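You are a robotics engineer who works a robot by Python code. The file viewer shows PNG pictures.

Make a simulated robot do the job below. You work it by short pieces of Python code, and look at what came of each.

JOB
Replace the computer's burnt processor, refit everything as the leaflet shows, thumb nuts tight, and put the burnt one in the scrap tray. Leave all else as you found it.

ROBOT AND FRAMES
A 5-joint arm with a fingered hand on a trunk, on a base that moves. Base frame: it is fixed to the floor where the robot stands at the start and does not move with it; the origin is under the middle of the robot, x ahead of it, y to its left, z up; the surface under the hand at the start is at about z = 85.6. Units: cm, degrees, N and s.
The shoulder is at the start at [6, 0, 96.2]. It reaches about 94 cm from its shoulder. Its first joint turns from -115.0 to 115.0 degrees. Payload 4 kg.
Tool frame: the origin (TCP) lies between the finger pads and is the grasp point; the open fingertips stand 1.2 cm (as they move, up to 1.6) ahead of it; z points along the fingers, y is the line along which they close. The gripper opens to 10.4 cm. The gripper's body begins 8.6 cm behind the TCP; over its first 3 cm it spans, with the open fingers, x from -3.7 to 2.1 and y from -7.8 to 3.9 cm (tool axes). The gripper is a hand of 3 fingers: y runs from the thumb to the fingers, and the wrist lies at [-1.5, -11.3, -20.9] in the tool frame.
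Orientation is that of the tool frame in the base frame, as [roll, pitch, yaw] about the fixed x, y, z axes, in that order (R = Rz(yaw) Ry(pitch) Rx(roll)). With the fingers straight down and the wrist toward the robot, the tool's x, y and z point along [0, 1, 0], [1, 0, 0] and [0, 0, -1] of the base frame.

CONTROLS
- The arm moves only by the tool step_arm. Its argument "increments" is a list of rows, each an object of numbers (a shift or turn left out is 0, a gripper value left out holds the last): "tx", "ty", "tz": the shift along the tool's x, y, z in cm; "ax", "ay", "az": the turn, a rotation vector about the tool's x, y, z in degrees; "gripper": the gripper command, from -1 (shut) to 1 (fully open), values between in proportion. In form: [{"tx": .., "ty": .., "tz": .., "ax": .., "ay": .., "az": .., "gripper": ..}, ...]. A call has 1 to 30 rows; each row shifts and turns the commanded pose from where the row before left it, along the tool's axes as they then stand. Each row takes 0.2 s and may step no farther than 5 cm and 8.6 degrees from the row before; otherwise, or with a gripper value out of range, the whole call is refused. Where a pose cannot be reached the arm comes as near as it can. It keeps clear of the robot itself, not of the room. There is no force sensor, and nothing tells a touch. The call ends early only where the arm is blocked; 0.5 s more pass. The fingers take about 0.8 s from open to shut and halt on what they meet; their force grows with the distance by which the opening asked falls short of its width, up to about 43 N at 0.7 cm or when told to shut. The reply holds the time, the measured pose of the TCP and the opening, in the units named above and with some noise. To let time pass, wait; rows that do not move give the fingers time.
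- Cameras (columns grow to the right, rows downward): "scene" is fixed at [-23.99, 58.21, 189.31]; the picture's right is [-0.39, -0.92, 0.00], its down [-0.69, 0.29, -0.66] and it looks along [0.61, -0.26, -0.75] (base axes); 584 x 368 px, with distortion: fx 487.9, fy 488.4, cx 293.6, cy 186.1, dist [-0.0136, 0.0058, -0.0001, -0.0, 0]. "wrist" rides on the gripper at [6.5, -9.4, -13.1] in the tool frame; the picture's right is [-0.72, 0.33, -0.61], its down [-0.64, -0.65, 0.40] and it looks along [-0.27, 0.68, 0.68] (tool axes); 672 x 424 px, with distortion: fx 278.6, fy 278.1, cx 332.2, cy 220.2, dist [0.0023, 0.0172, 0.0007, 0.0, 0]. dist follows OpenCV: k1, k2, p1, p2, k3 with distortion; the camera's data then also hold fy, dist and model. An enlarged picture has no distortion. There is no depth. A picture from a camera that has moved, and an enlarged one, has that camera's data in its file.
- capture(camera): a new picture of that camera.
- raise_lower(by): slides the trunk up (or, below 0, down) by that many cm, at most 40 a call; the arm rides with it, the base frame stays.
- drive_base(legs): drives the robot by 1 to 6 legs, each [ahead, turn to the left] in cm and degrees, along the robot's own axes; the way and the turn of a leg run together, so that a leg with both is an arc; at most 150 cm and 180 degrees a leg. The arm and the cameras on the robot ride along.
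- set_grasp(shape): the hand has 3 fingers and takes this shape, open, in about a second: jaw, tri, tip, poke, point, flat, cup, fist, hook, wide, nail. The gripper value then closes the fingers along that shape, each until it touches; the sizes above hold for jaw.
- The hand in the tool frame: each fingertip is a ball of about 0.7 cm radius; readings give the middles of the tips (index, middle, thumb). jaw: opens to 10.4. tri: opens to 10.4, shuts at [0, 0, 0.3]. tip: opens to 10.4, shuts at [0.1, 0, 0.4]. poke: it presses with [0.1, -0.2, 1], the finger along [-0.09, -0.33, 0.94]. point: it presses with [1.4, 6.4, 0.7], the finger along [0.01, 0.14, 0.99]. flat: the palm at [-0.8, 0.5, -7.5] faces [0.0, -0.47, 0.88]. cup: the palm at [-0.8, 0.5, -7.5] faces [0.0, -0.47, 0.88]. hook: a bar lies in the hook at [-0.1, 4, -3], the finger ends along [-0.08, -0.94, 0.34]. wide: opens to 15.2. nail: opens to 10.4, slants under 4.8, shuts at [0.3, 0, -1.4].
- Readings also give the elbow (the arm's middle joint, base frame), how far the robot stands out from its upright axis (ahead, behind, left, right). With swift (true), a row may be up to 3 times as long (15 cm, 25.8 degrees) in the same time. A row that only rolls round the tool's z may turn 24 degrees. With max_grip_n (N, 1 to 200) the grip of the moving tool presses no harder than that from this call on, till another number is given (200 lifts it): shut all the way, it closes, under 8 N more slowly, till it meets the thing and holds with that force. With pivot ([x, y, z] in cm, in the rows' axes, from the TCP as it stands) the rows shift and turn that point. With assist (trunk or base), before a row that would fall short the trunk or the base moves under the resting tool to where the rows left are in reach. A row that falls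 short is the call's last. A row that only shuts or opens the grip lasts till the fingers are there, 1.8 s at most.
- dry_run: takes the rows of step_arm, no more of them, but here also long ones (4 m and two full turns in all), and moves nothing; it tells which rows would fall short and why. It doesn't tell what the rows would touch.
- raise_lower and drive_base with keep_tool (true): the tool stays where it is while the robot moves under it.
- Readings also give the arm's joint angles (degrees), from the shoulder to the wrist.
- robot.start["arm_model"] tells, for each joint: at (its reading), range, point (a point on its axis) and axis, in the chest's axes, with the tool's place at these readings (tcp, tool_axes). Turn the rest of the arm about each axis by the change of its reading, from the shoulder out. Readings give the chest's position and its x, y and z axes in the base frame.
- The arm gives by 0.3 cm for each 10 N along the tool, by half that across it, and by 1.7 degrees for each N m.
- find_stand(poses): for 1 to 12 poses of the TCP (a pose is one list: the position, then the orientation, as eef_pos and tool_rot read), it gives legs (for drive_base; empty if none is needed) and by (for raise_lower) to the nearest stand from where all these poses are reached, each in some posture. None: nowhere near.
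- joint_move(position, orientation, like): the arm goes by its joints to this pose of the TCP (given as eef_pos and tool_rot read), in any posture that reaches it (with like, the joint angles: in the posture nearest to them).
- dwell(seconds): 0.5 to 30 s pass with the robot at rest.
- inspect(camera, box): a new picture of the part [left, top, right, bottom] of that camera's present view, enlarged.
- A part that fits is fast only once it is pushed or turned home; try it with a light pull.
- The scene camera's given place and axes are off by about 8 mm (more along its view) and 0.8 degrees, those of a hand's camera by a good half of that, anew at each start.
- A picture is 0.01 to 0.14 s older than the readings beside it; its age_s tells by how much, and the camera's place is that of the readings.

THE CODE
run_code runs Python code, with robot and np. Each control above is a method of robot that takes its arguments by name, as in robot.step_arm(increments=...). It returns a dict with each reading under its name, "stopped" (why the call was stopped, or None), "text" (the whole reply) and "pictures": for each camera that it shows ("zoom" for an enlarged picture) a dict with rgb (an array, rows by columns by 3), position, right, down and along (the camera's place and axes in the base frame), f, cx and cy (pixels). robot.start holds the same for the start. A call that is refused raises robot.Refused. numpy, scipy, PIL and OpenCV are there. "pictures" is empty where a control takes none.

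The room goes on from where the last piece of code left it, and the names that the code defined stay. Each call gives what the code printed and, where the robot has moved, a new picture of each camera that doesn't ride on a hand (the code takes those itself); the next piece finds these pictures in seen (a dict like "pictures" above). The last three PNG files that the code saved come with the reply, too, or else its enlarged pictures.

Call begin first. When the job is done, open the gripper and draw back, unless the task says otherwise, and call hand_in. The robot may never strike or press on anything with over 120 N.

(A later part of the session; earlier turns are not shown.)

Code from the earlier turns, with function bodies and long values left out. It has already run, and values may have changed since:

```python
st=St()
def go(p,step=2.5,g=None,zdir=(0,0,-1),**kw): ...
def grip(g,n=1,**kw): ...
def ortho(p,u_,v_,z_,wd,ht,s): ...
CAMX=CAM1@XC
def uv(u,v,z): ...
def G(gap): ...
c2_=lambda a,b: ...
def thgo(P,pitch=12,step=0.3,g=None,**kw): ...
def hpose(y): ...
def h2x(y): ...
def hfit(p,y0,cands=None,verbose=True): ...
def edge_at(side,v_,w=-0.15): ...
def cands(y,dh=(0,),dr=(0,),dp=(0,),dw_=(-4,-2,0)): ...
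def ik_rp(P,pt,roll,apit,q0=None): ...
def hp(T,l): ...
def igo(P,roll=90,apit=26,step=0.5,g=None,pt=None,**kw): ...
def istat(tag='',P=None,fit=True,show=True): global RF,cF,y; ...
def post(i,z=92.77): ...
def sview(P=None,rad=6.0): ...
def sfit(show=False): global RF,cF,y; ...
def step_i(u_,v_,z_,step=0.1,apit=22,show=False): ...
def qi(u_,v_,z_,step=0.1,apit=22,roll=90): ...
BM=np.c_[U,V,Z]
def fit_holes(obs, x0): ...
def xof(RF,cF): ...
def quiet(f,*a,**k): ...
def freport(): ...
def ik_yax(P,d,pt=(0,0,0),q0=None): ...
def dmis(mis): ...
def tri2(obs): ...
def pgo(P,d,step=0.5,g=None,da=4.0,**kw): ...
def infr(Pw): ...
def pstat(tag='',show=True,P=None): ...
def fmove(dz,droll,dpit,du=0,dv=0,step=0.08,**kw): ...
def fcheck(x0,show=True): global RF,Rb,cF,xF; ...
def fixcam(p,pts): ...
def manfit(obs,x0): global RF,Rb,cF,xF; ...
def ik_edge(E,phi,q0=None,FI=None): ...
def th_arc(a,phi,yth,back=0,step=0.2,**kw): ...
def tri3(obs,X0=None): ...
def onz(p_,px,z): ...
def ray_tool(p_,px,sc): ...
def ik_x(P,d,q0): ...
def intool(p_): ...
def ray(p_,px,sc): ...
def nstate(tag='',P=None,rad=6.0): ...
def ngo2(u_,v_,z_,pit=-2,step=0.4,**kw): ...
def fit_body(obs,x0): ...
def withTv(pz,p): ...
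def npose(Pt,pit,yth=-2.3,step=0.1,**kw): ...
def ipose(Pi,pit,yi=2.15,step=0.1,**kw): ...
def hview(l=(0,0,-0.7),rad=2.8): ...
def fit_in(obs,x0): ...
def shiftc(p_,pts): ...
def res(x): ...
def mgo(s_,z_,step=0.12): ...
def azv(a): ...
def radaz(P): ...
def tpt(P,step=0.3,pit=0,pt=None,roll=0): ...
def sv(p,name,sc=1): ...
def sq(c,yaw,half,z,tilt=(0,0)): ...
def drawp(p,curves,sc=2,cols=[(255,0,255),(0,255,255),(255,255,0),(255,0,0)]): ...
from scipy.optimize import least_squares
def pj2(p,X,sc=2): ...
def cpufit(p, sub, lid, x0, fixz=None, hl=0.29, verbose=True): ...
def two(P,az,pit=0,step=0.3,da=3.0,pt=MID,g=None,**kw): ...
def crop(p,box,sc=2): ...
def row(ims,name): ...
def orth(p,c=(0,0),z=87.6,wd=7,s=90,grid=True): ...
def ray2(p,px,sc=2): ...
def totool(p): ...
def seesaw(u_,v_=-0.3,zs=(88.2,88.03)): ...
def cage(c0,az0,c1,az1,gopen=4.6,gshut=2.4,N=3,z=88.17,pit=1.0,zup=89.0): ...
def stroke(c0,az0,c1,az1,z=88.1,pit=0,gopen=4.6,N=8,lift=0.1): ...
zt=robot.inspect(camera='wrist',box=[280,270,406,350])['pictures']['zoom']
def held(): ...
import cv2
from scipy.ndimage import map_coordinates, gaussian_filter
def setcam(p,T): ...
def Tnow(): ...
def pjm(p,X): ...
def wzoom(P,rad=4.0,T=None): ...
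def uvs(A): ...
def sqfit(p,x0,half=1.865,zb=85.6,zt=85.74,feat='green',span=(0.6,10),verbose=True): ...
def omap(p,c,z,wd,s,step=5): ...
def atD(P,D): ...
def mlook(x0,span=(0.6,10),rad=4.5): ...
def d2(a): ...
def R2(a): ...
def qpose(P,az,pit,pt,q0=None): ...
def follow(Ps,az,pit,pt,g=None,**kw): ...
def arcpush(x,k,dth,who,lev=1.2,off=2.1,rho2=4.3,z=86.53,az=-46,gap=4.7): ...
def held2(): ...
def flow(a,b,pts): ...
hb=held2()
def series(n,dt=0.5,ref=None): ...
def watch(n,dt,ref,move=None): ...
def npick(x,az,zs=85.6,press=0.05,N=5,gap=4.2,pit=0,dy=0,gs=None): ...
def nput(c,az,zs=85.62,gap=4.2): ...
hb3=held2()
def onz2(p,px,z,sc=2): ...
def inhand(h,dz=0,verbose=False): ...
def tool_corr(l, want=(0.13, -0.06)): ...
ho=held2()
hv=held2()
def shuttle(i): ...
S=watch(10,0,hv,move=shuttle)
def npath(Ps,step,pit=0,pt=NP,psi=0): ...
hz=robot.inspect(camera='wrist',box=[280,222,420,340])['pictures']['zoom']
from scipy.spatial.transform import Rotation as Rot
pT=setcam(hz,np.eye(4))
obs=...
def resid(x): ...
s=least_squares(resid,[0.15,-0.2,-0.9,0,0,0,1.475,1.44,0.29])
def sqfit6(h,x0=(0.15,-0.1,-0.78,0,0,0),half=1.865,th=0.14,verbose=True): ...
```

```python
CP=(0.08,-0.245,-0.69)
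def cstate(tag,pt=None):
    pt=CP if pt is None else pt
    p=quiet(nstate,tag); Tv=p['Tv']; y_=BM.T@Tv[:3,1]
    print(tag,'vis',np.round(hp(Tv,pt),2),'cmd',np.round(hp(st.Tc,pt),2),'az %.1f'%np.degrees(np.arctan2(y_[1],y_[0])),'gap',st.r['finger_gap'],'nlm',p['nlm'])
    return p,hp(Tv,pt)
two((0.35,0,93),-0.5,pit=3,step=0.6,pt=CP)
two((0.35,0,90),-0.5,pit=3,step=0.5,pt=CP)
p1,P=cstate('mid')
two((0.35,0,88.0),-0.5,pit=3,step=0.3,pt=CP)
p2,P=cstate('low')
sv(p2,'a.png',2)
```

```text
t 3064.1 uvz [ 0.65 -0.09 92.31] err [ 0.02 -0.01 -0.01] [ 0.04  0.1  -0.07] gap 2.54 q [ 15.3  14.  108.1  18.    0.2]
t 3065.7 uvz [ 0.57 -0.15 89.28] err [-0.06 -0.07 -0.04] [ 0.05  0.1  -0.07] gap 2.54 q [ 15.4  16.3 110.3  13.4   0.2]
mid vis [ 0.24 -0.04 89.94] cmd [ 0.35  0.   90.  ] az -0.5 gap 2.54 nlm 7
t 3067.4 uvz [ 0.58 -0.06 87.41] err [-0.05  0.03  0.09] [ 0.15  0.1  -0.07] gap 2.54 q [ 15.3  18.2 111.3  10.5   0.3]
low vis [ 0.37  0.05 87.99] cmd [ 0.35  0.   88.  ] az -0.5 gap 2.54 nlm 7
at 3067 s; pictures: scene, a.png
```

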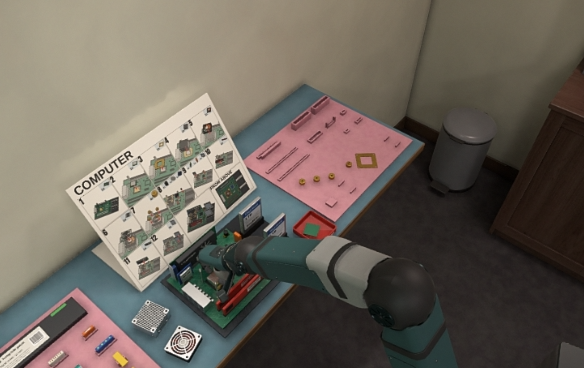

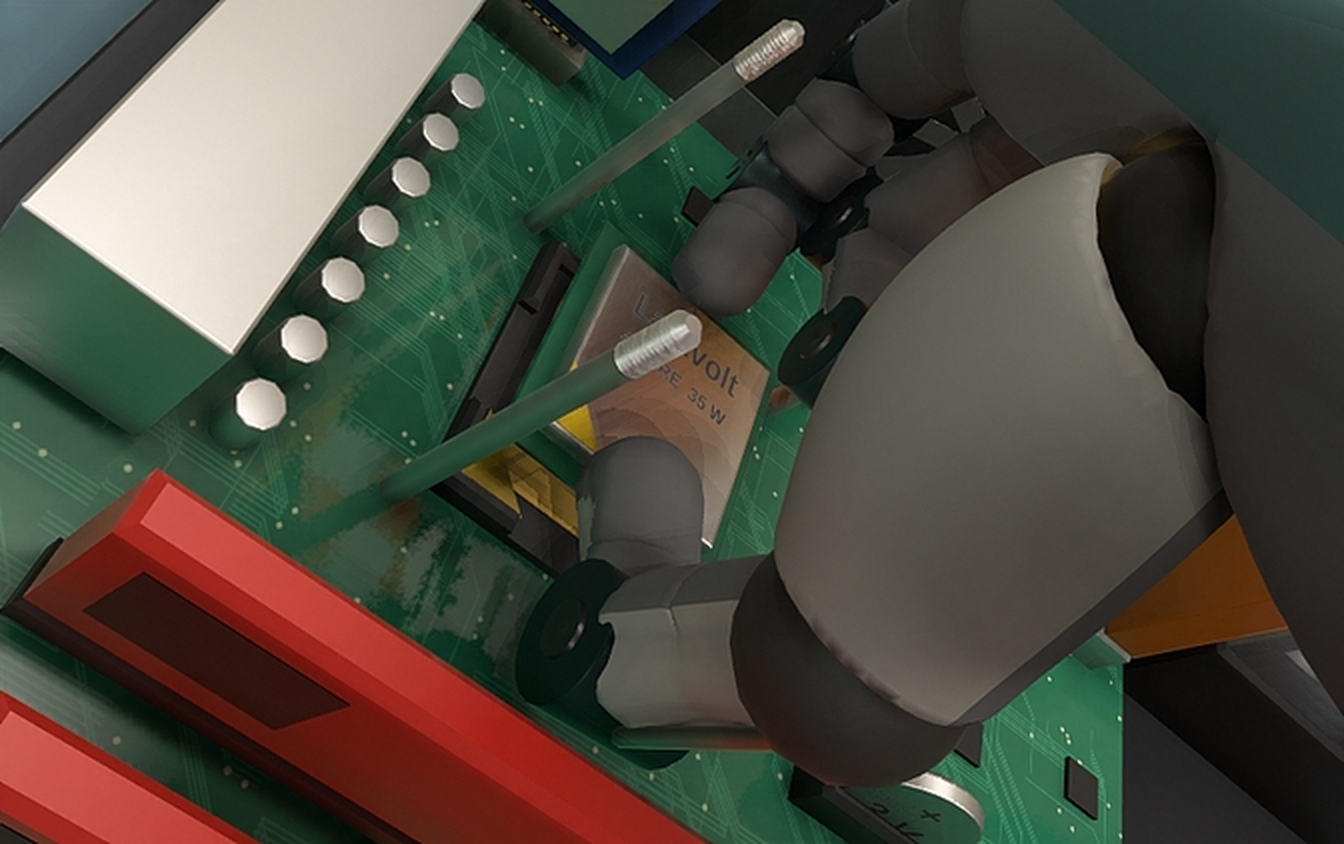

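```python
two((0.35,-0.03,87.62),-0.5,pit=3,step=0.1,pt=CP)
p1,P=cstate('a')
vv=-0.03-np.clip(P[1],-0.08,0.08)*0.7
two((0.35,vv,87.36),-0.5,pit=3,step=0.08,pt=CP)
p2,P=cstate('b')
z1=withTv(robot.inspect(camera='wrist',box=[270,222,420,340])['pictures']['zoom'],p2)
def ovl(p,z=87.4,s=130,c=(0,0),wd=6):
    im=np.ascontiguousarray(ortho(p,c[0],c[1],z,wd,wd,s)); n=im.shape[0]; h_=1.865*s
    cv2.rectangle(im,(int(n/2-h_+c[1]*s),int(n/2-h_+c[0]*s)),(int(n/2+h_+c[1]*s),int(n/2+h_+c[0]*s)),(255,0,255),1)
    return im
row([ovl(z1,87.4),ovl(sview(uv(0,0,87.6),rad=4.0),87.4)],'a.png'); sv(z1,'b.png',1.5)
```

```text
t 3068.5 uvz [ 0.79 -0.13 86.92] err [ 0.16 -0.02 -0.02] [ 0.07  0.1  -0.07] gap 2.54 q [ 15.4  18.5 111.5  10.1   0.2]
a vis [ 0.33 -0.06 87.67] cmd [ 0.35 -0.03 87.62] az -0.5 gap 2.54 nlm 7
t 3069.5 uvz [ 0.56 -0.08 86.77] err [-0.07 -0.01  0.09] [ 0.14  0.1  -0.07] gap 2.54 q [ 15.3  18.7 111.7   9.6   0.2]
b vis [ 0.3   0.02 87.41] cmd [ 0.35  0.01 87.36] az -0.5 gap 2.54 nlm 7
at 3070 s; pictures: scene, a.png, b.png
```

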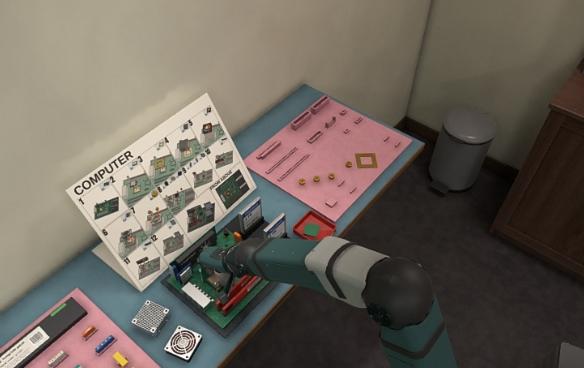

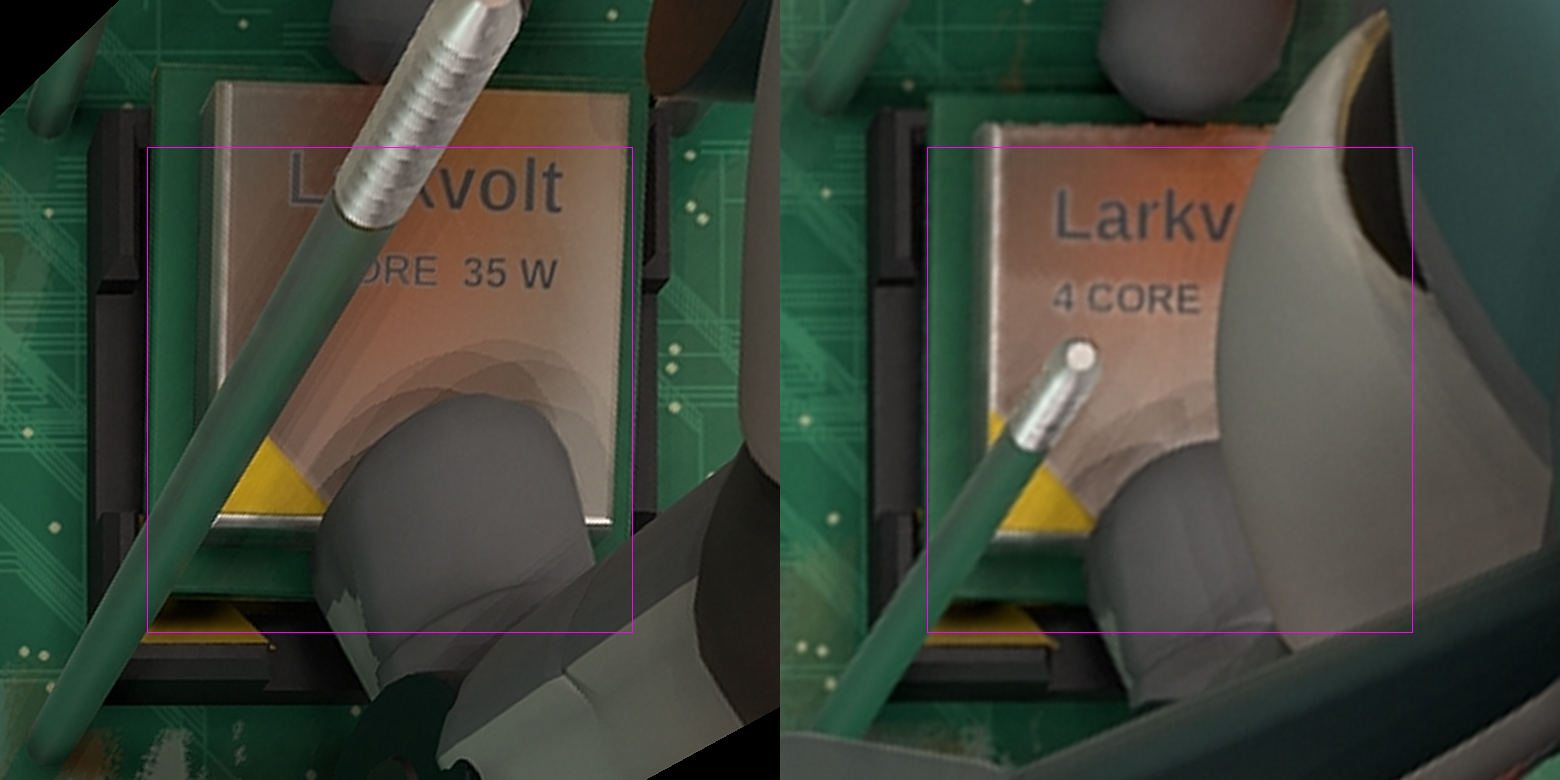

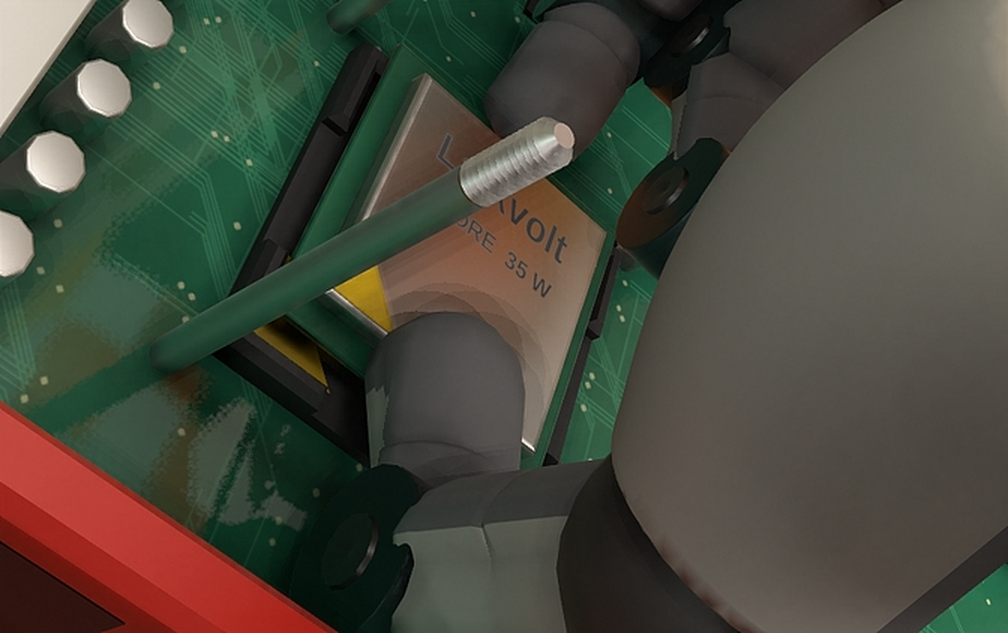

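```python
two((0.4,vv,87.33),-0.5,pit=3,step=0.08,pt=CP)
grip(G(3.5),2,max_grip_n=4)
p1,P=cstate('open')
print(st.r['fingertips'])
z1=withTv(robot.inspect(camera='wrist',box=[270,222,420,340])['pictures']['zoom'],p1)
two((0.5,vv,88.1),-0.5,pit=3,step=0.15,pt=CP)
p2,P=cstate('up')
z2=withTv(robot.inspect(camera='wrist',box=[270,222,420,340])['pictures']['zoom'],p2)
row([ovl(z1,87.4),ovl(z2,87.4)],'a.png')
```

```text
t 3070.0 uvz [ 0.6  -0.01 86.75] err [-0.08  0.05  0.1 ] [ 0.04  0.1  -0.07] gap 2.54 q [ 15.4  18.9 111.6   9.6   0.2]
t 3071.3 uvz [ 0.62 -0.01 86.77] err [-0.06  0.05  0.12] [ 0.04  0.1  -0.07] gap 3.55 q [ 15.4  18.9 111.5   9.7   0.2]
open vis [ 0.38 -0.05 87.38] cmd [ 0.4   0.01 87.33] az -0.5 gap 3.55 nlm 7
[[0.14, 2.37, -1.39], [-0.93, -0.45, -5.47], [0.04, -2.59, -1.53]]
t 3073.0 uvz [ 0.81  0.02 87.58] err [0.03 0.08 0.16] [ 0.04  0.1  -0.07] gap 3.49 q [ 15.4  18.2 110.9  11.    0.2]
up vis [ 0.49 -0.08 88.22] cmd [ 0.5   0.01 88.1 ] az -0.5 gap 3.49 nlm 8
at 3073 s; pictures: scene, a.png
```

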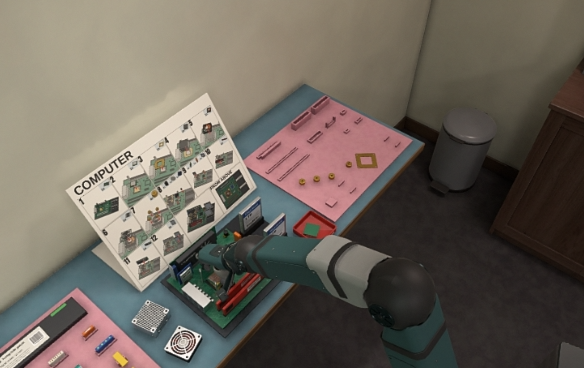

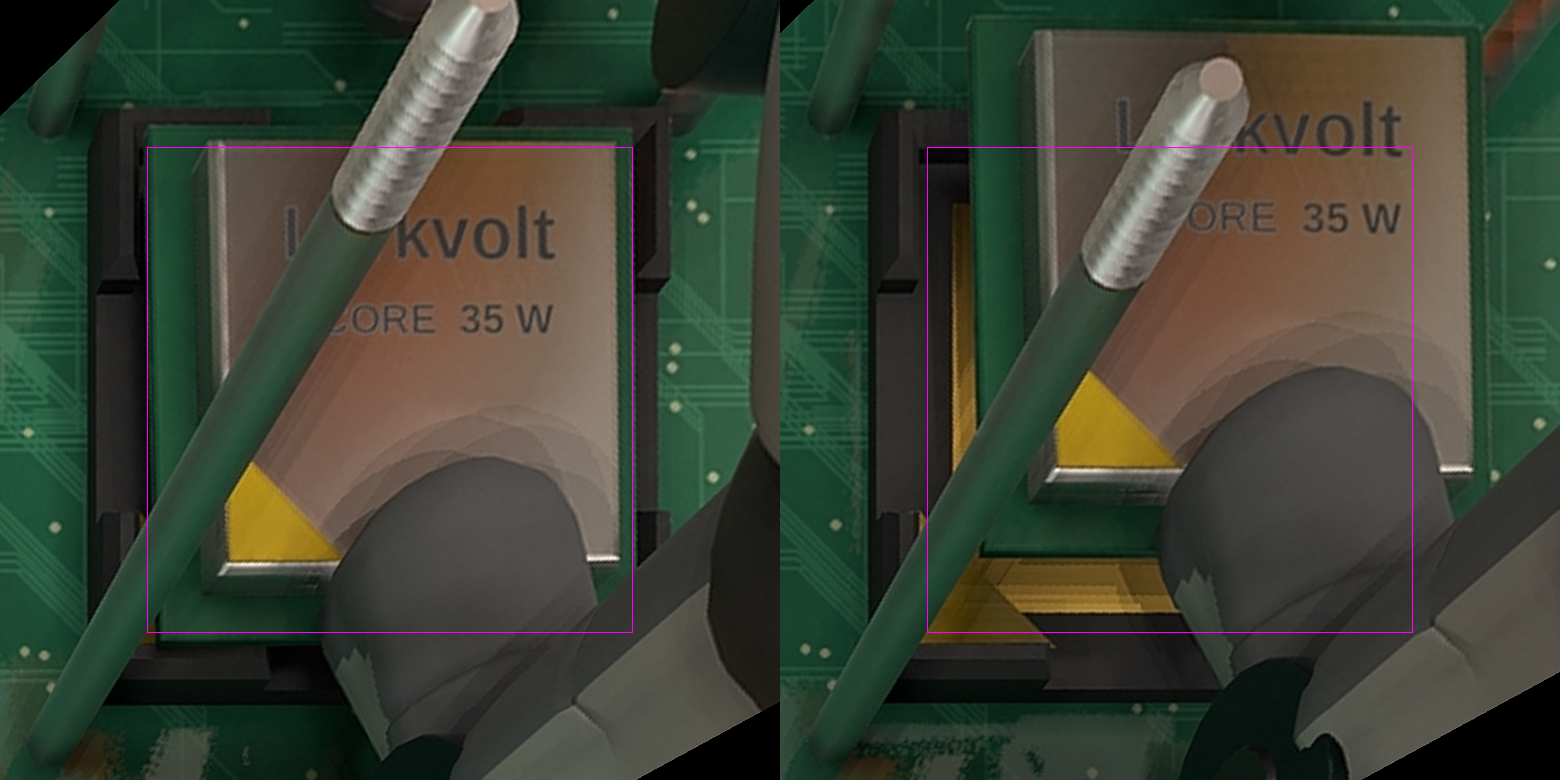

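```python
for nm,p,px,sc,yb in (('4.3',zt,(260,548),1.5,-2.9),('2.54',hz,(535,917),2.5,-2.08)):
    o,d=ray2(setcam(p,np.eye(4)),px,sc)
    print(nm,[np.round(o+d*(x-o[0])/d[0]-np.array([0,yb,-1.48]),2).tolist() for x in (1.0,1.15,1.3)])
h=held2(); sv(h,'a.png',1.5)
z2=withTv(robot.inspect(camera='wrist',box=[262,222,420,350])['pictures']['zoom'],p2); sv(z2,'b.png',2)
```

```text
4.3 [[1.0, -2.44, -1.32], [1.15, -2.55, -1.6], [1.3, -2.66, -1.88]]
2.54 [[1.0, -2.53, -1.12], [1.15, -2.66, -1.4], [1.3, -2.8, -1.69]]
at 3073 s; pictures: a.png, b.png
```

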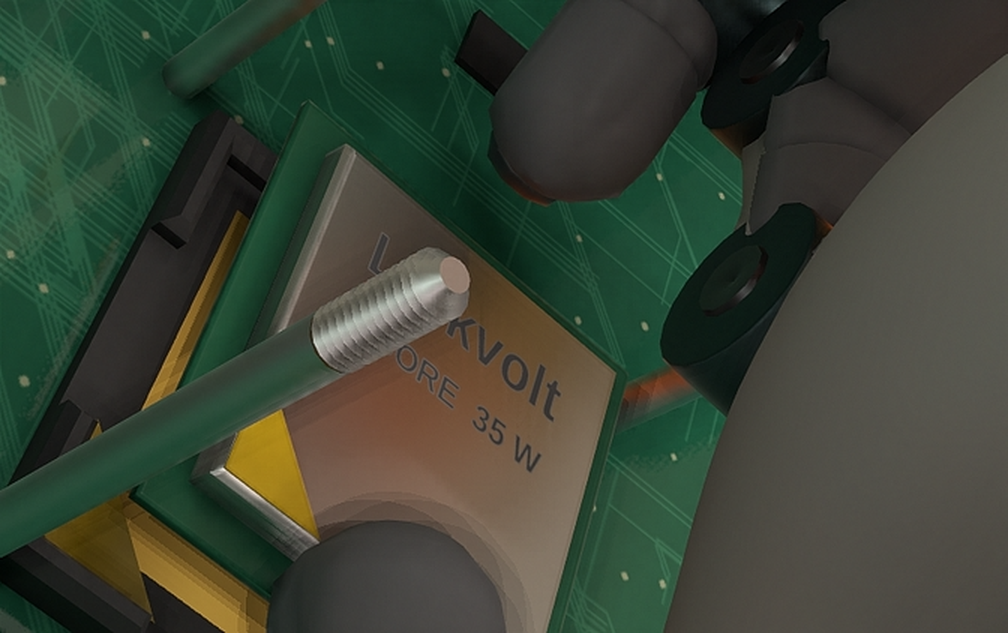

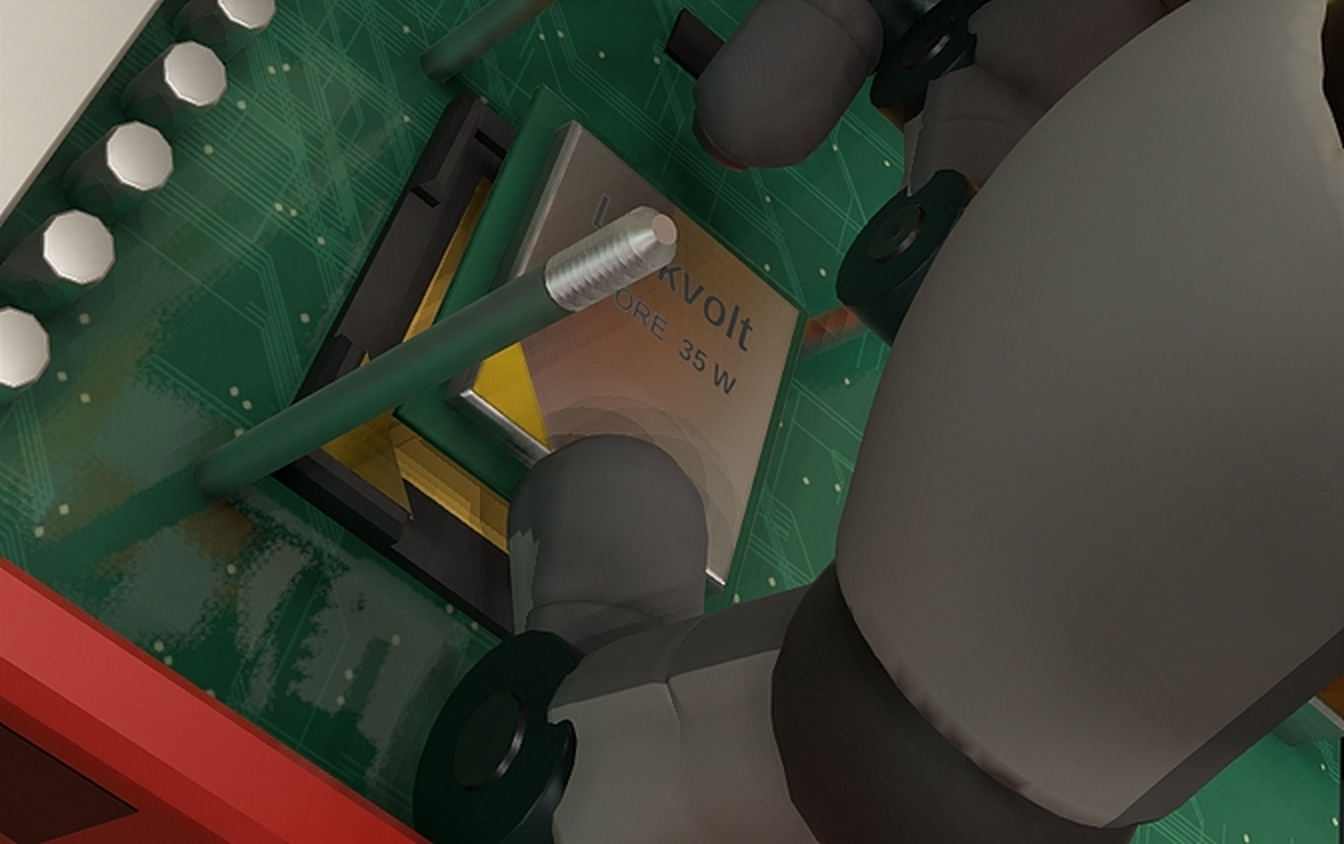

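```python
CP2=(0.08,-0.72,-0.69)
def zz(p): return withTv(robot.inspect(camera='wrist',box=[262,222,420,350])['pictures']['zoom'],p)
two((0.03,0.03,87.65),-0.5,pit=-1,step=0.1,da=1.5,pt=CP2)
p1,P=cstate('hover',CP2); za=zz(p1)
uu=0.03-np.clip(P[0]-0.02,-0.1,0.1)*0.7; vv=0.03-np.clip(P[1],-0.1,0.1)*0.7
two((uu,vv,87.2),-0.5,pit=-1,step=0.08,pt=CP2)
p2,P=cstate('down',CP2); zb=zz(p2)
row([ovl(za,87.4),ovl(zb,87.37)],'a.png')
```

```text
t 3074.6 uvz [ 0.76 -0.1  87.05] err [ 0.02 -0.05  0.1 ] [-0.07 -0.1   0.03] gap 3.49 q [ 15.3  19.9 107.9  16.2   0.1]
hover vis [ 0.   -0.   87.74] cmd [ 0.03  0.03 87.65] az -0.3 gap 3.49 nlm 7
t 3076.5 uvz [ 0.78 -0.06 86.61] err [ 0.03 -0.01  0.11] [-0.07 -0.1   0.03] gap 3.48 q [ 15.3  20.1 108.3  15.5   0.1]
down vis [-0.07  0.01 87.3 ] cmd [ 0.04  0.03 87.2 ] az -0.5 gap 3.48 nlm 8
at 3077 s; pictures: scene, a.png
```

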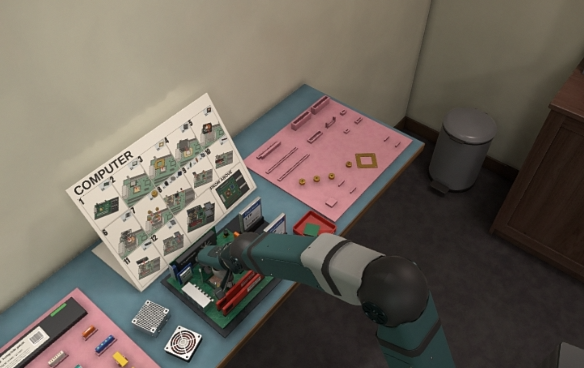

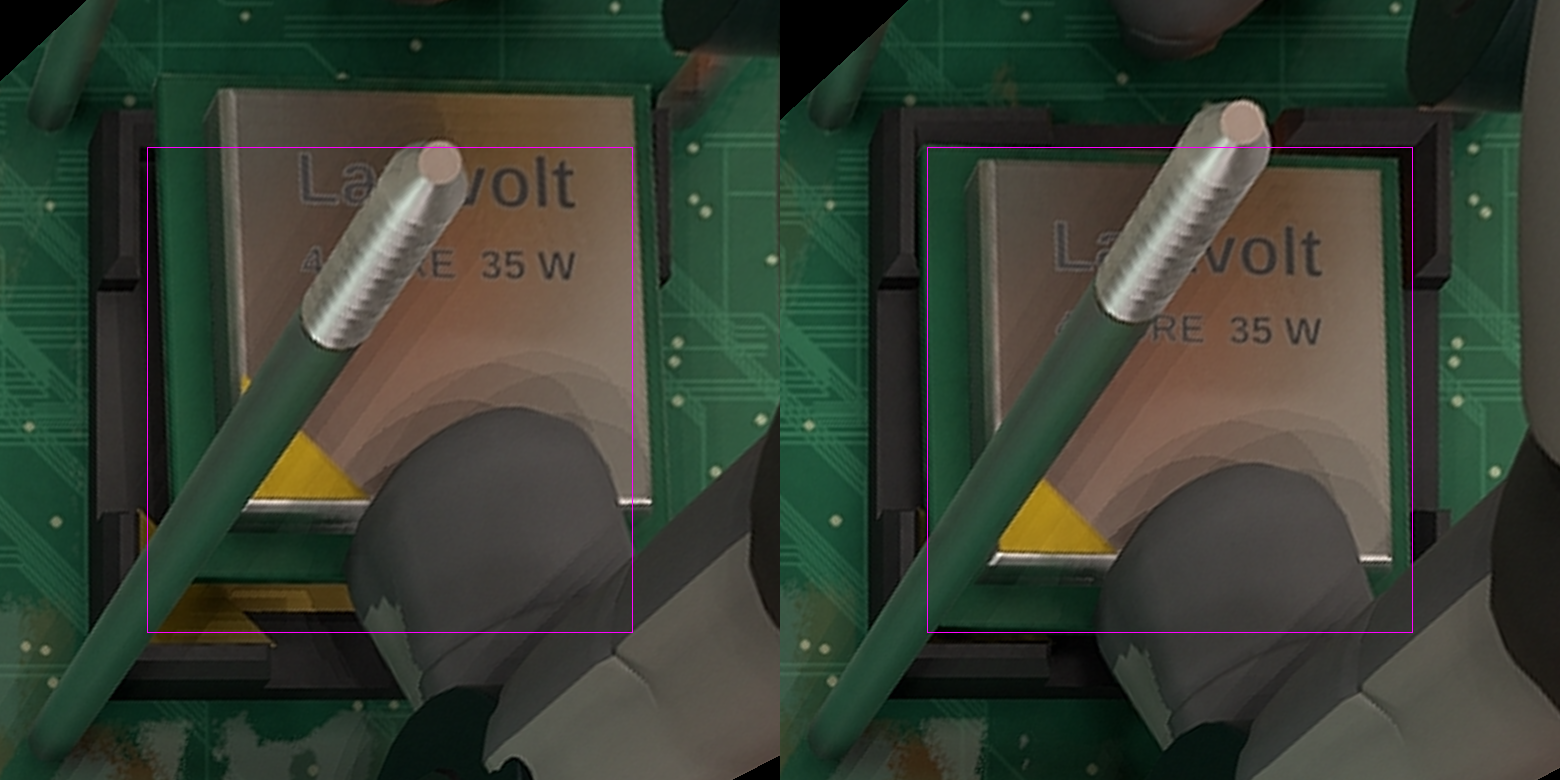

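```python
zs=[]
for du in (0.15,0.30):
    two((uu-du,vv,87.22),-0.5,pit=-2,step=0.06,da=1,pt=CP2)
    p2,P=cstate('back',CP2); zs.append(zz(p2)); print(st.r['fingertips'], hp(p2['Tv'],(0.1,-2.55,-1.5)))
row([ovl(z_,87.37) for z_ in zs],'a.png')
```

```text
t 3077.6 uvz [ 0.49 -0.06 86.65] err [-0.1  -0.    0.14] [ 0.03 -0.3   0.03] gap 3.54 q [ 15.4  20.3 107.9  16.4   0.1]
back vis [-0.2  -0.03 87.31] cmd [-0.11  0.03 87.22] az -0.5 gap 3.54 nlm 7
[[0.14, 2.37, -1.39], [-0.93, -0.45, -5.47], [0.09, -2.56, -1.5]] [-2.    0.   88.17]
t 3078.7 uvz [ 0.33 -0.04 86.66] err [-0.11  0.01  0.15] [ 0.13 -0.3   0.03] gap 3.54 q [ 15.3  20.1 108.   16.4   0.1]
back vis [-0.3   0.01 87.35] cmd [-0.26  0.03 87.22] az -0.5 gap 3.54 nlm 7
[[0.14, 2.37, -1.39], [-0.93, -0.45, -5.47], [-0.04, -2.58, -1.5]] [-2.11  0.05 88.21]
at 3079 s; pictures: scene, a.png
```

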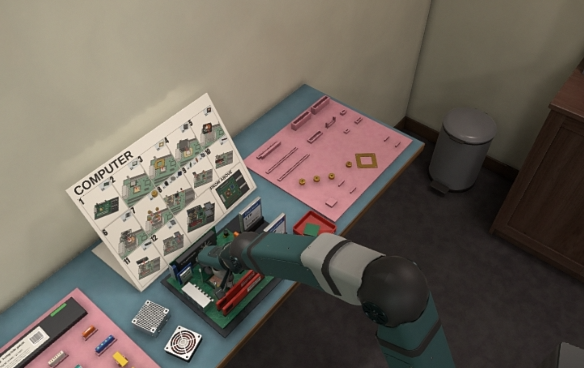

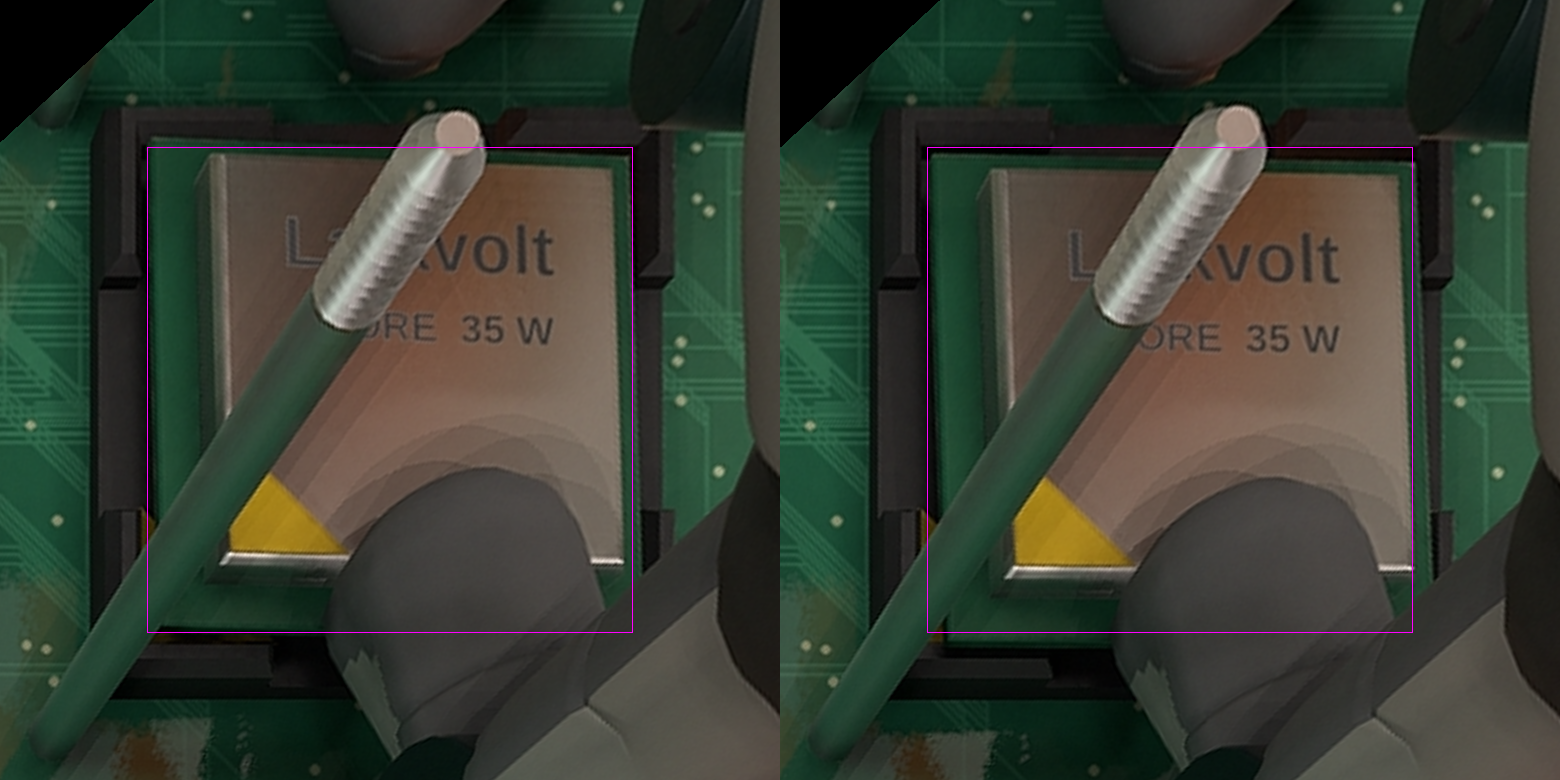

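```python
TB=(0.1,-2.55,-1.5)
two((uu,vv,87.3),-0.5,pit=0,step=0.08,da=1,pt=CP2)
two((uu,vv,86.98),-0.5,pit=0,step=0.08,da=1,pt=CP2)
p2,P=cstate('down',TB); zs=[zz(p2)]
two((uu-0.33,vv,86.98),-0.5,pit=0,step=0.06,da=1,pt=CP2)
p2,P=cstate('back',TB); zs.append(zz(p2)); print(st.r['fingertips'])
row([ovl(z_,87.37) for z_ in zs],'a.png')
```

```text
t 3080.1 uvz [ 0.77 -0.13 86.62] err [ 0.01 -0.08  0.01] [-0.07 -0.2   0.03] gap 3.55 q [ 15.3  20.  108.8  14.    0. ]
t 3081.2 uvz [ 0.69 -0.13 86.46] err [-0.07 -0.08  0.17] [-0.07 -0.2   0.03] gap 3.49 q [ 15.3  20.2 109.   13.7   0. ]
down vis [-1.76  0.   87.92] cmd [-1.79  0.07 87.79] az -0.5 gap 3.49 nlm 7
t 3082.7 uvz [ 0.39 -0.1  86.46] err [-0.04 -0.05  0.17] [-0.07 -0.1   0.03] gap 3.56 q [ 15.4  19.7 109.8  13.4   0. ]
back vis [-2.13 -0.04 87.89] cmd [-2.12  0.07 87.79] az -0.3 gap 3.56 nlm 7
[[0.14, 2.37, -1.39], [-0.93, -0.45, -5.47], [0.06, -2.64, -1.54]]
at 3083 s; pictures: scene, a.png
```

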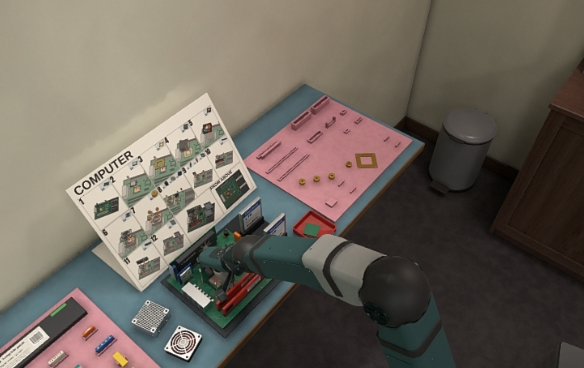

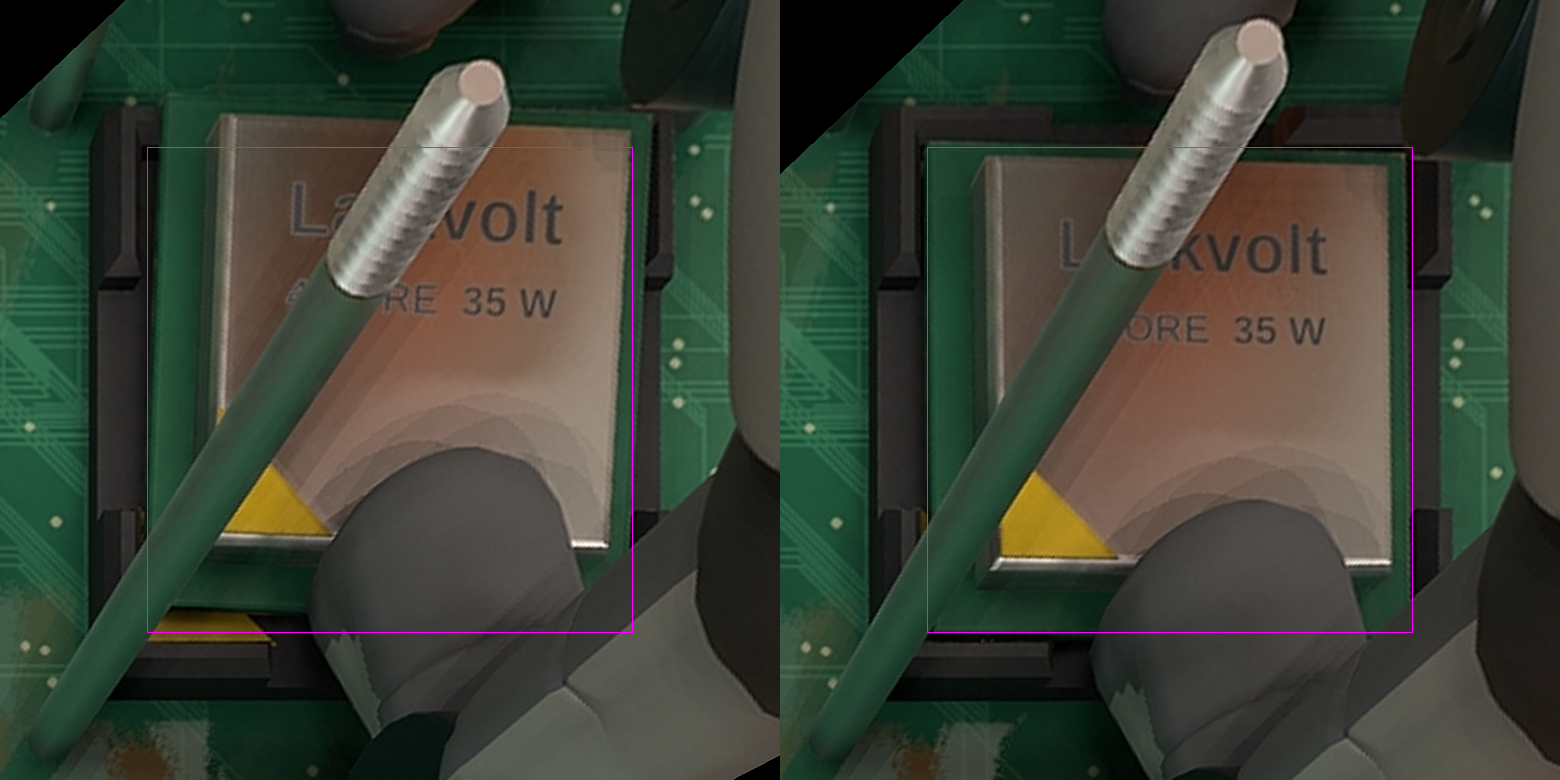

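```python
two((uu-0.55,vv,87.0),-0.5,pit=-1,step=0.06,da=1,pt=CP2)
p2,P=cstate('back',TB); zs=[zz(p2)]; print(st.r['fingertips'])
two((uu-0.5,vv,87.6),-0.5,pit=-1,step=0.1,da=1,pt=CP2)
p2,P=cstate('up',TB); zs.append(zz(p2))
row([ovl(z_,87.37) for z_ in zs],'a.png')
```

```text
t 3084.0 uvz [ 0.19 -0.   86.4 ] err [-0.01  0.05  0.1 ] [ 0.03 -0.2   0.03] gap 3.56 q [ 15.3  19.7 109.3  14.9   0.1]
back vis [-2.31  0.09 87.97] cmd [-2.32  0.07 87.84] az -0.4 gap 3.56 nlm 7
[[0.15, 2.46, -1.44], [-0.93, -0.45, -5.47], [0.09, -2.51, -1.48]]
t 3085.8 uvz [ 0.48  0.04 86.82] err [ 0.23  0.09 -0.08] [ 0.14 -0.3   0.13] gap 4.15 q [ 15.3  19.5 108.8  15.3   0.1]
up vis [-1.98  0.09 88.34] cmd [-2.27  0.07 88.44] az -0.4 gap 4.15 nlm 7
at 3087 s; pictures: scene, a.png
```

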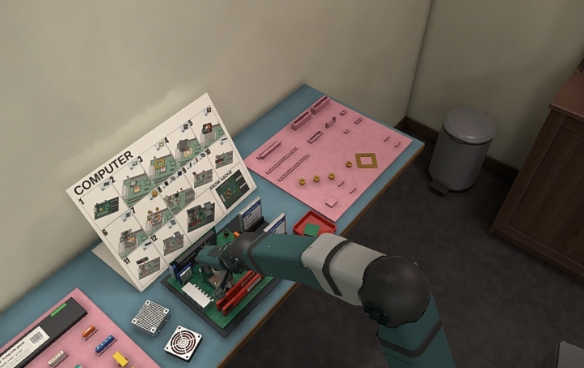

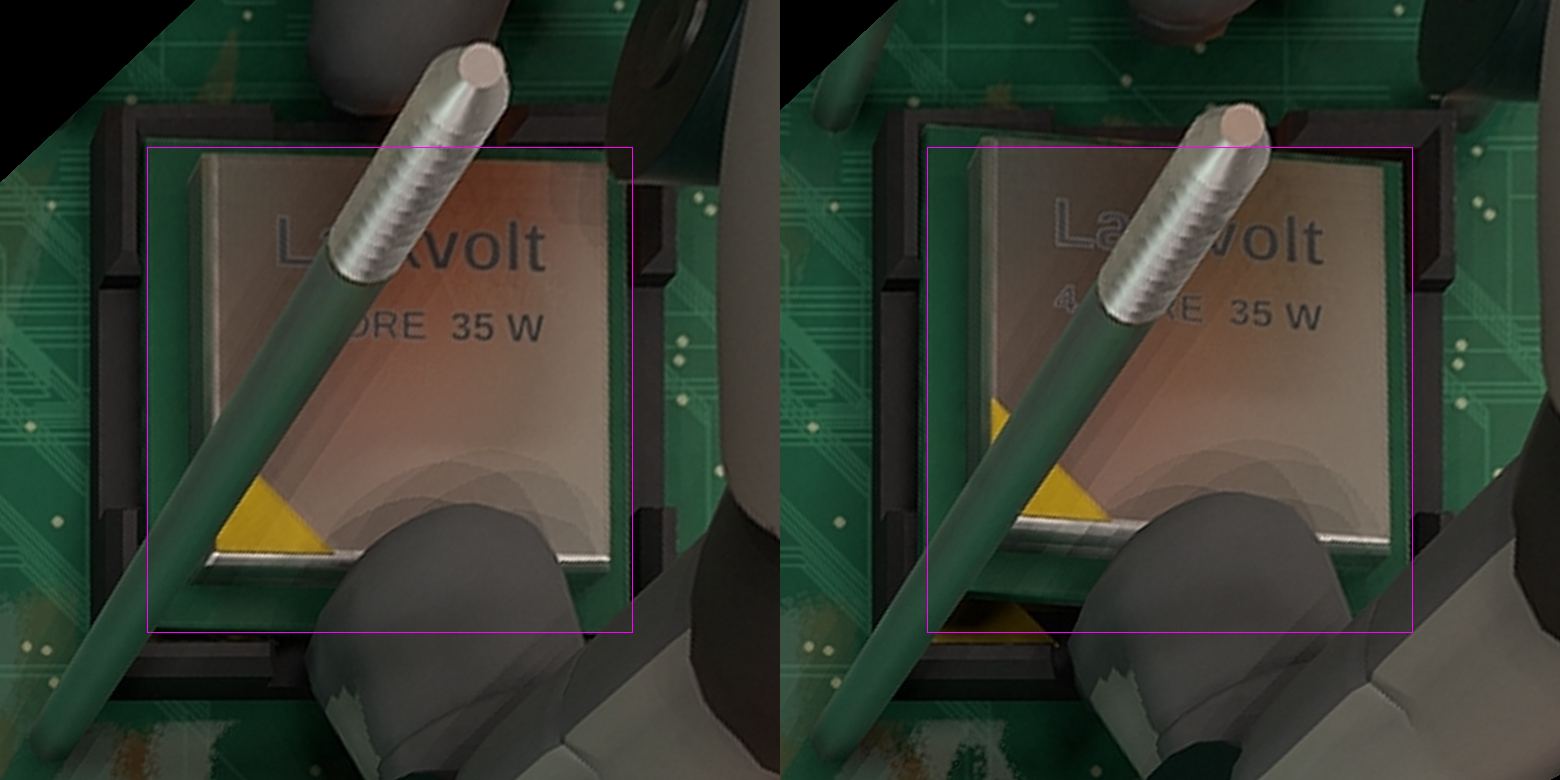

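```python
TB2=(0.1,-2.92,-1.5)
two((-2.27,0.05,88.4),-0.5,pit=-3,step=0.15,da=2,pt=TB2,g=G(4.3))
p2,P=cstate('relieved',TB2); zs=[zz(p2)]
two((-2.42,0.05,88.45),-0.5,pit=-7.5,step=0.15,da=1.2,pt=TB2)
p2,P=cstate('pitched',TB2); zs.append(zz(p2)); print(st.r['fingertips'])
row([ovl(z_,87.37) for z_ in zs],'a.png')
```

```text
t 3090.2 uvz [ 0.68 -0.03 86.69] err [ 0.12  0.04 -0.06] [-0.13 -0.8   0.03] gap 4.45 q [ 15.4  20.6 106.9  17.8   0.1]
relieved vis [-2.15  0.04 88.32] cmd [-2.27  0.05 88.4 ] az -0.5 gap 4.45 nlm 8
t 3091.5 uvz [ 0.33 -0.35 86.67] err [ 0.05 -0.28  0.09] [-0.05 -1.3   0.02] gap 4.62 q [ 15.6  21.6 104.   23.5  -0.2]
pitched vis [-2.43 -0.15 88.57] cmd [-2.42  0.05 88.45] az -0.6 gap 4.62 nlm 7
[[0.11, 2.87, -1.41], [-0.86, -0.39, -4.87], [0.24, -2.9, -1.32]]
at 3091 s; pictures: scene, a.png
```

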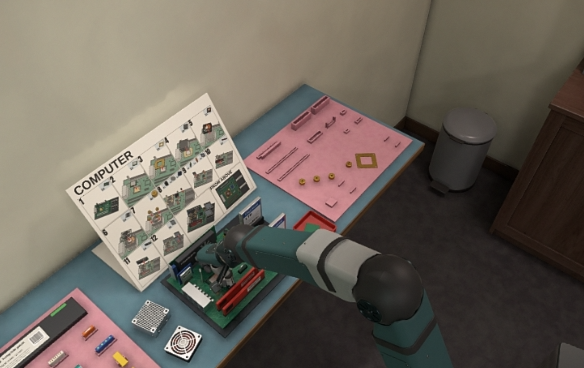

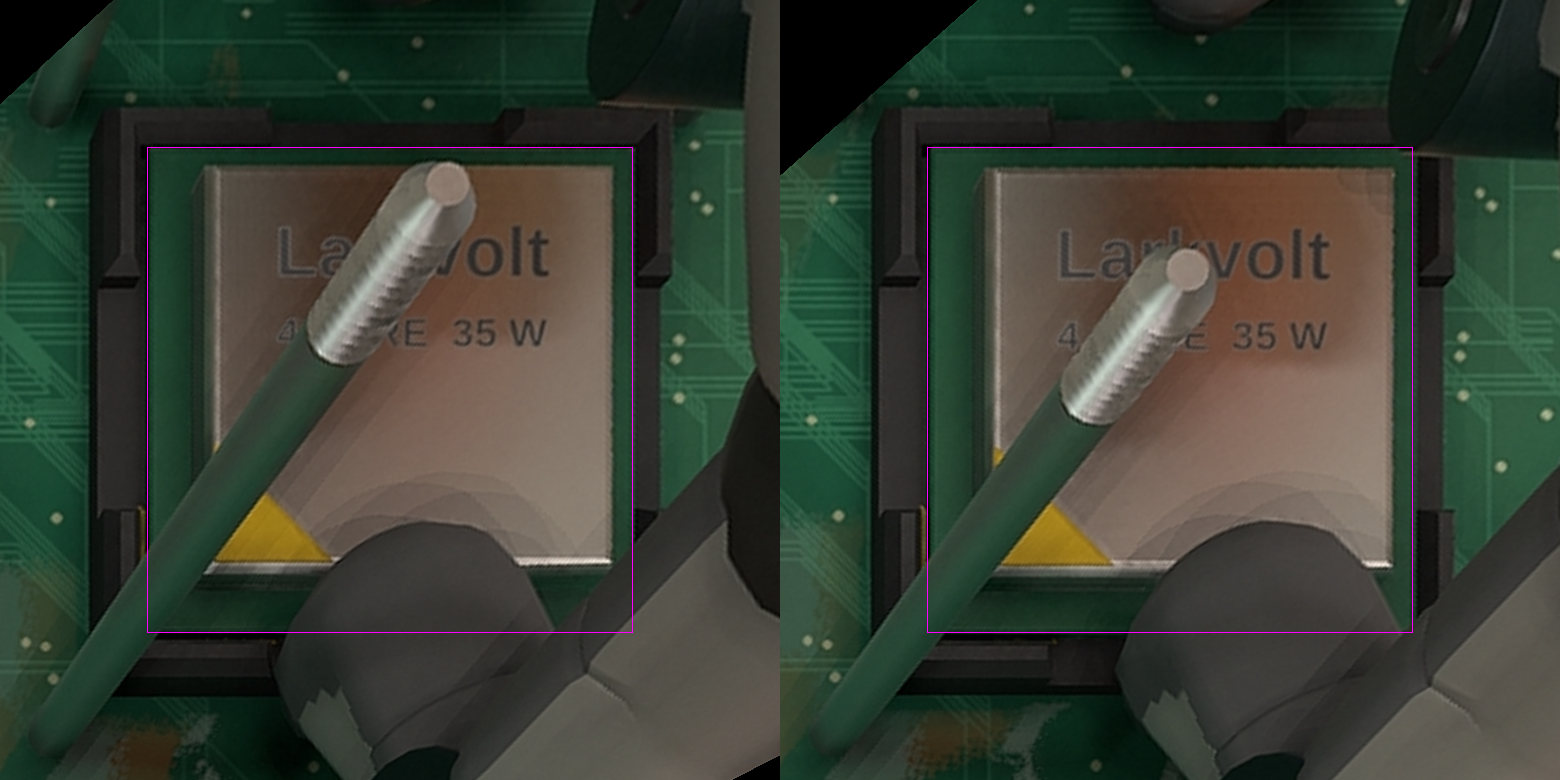

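```python
two((-1.9,0.05,88.9),-0.5,pit=-3,step=0.2,da=2,pt=TB2)
p2,P=cstate('off',TB2)
two((-1.8,0.05,94),-0.5,pit=0,step=0.7,da=2,pt=TB2)
p2,P=cstate('up',TB2)
zc=withTv(robot.inspect(camera='wrist',box=[int(v) for v in (lambda c:(c[0]-63,c[1]-40,c[0]+63,c[1]+40))((lambda X:(278.6*X[0]/X[2]+332.2,278.1*X[1]/X[2]+220.2))(np.linalg.inv(st.T@CAMX)@np.append(uv(0,0,87.4),1)))])['pictures']['zoom'],p2)
go(uv(0.5,-6,100),step=2.5)
b=sview(uv(0,0,87.6),rad=7)
sv(zc,'a.png',2); sv(b,'b.png',2); sv(ovl(zc,87.37),'c.png')
```

```text
t 3093.0 uvz [ 0.68 -0.27 86.94] err [-0.25 -0.19 -0.31] [-0.03  0.7  -0.07] gap 4.35 q [ 15.6  20.9 105.6  20.1  -0.1]
off vis [-2.15 -0.2  88.58] cmd [-1.9   0.05 88.9 ] az -0.5 gap 4.35 nlm 7
t 3095.0 uvz [ 1.22  0.07 92.63] err [0.1  0.14 0.13] [ 0.12  0.6  -0.07] gap 4.33 q [ 15.3  16.  103.4  24.    0.2]
up vis [-1.73  0.1  94.2 ] cmd [-1.8   0.05 94.  ] az -0.4 gap 4.33 nlm 10
t 3096.4 uvz [  0.58  -6.04 100.23] err [ 0.08 -0.04  0.23] [-0.01 -0.1  -0.02] gap 4.33 q [21.4 11.1 97.3 34.5  0.2]
at 3096 s; pictures: scene, a.png, b.png, c.png
```

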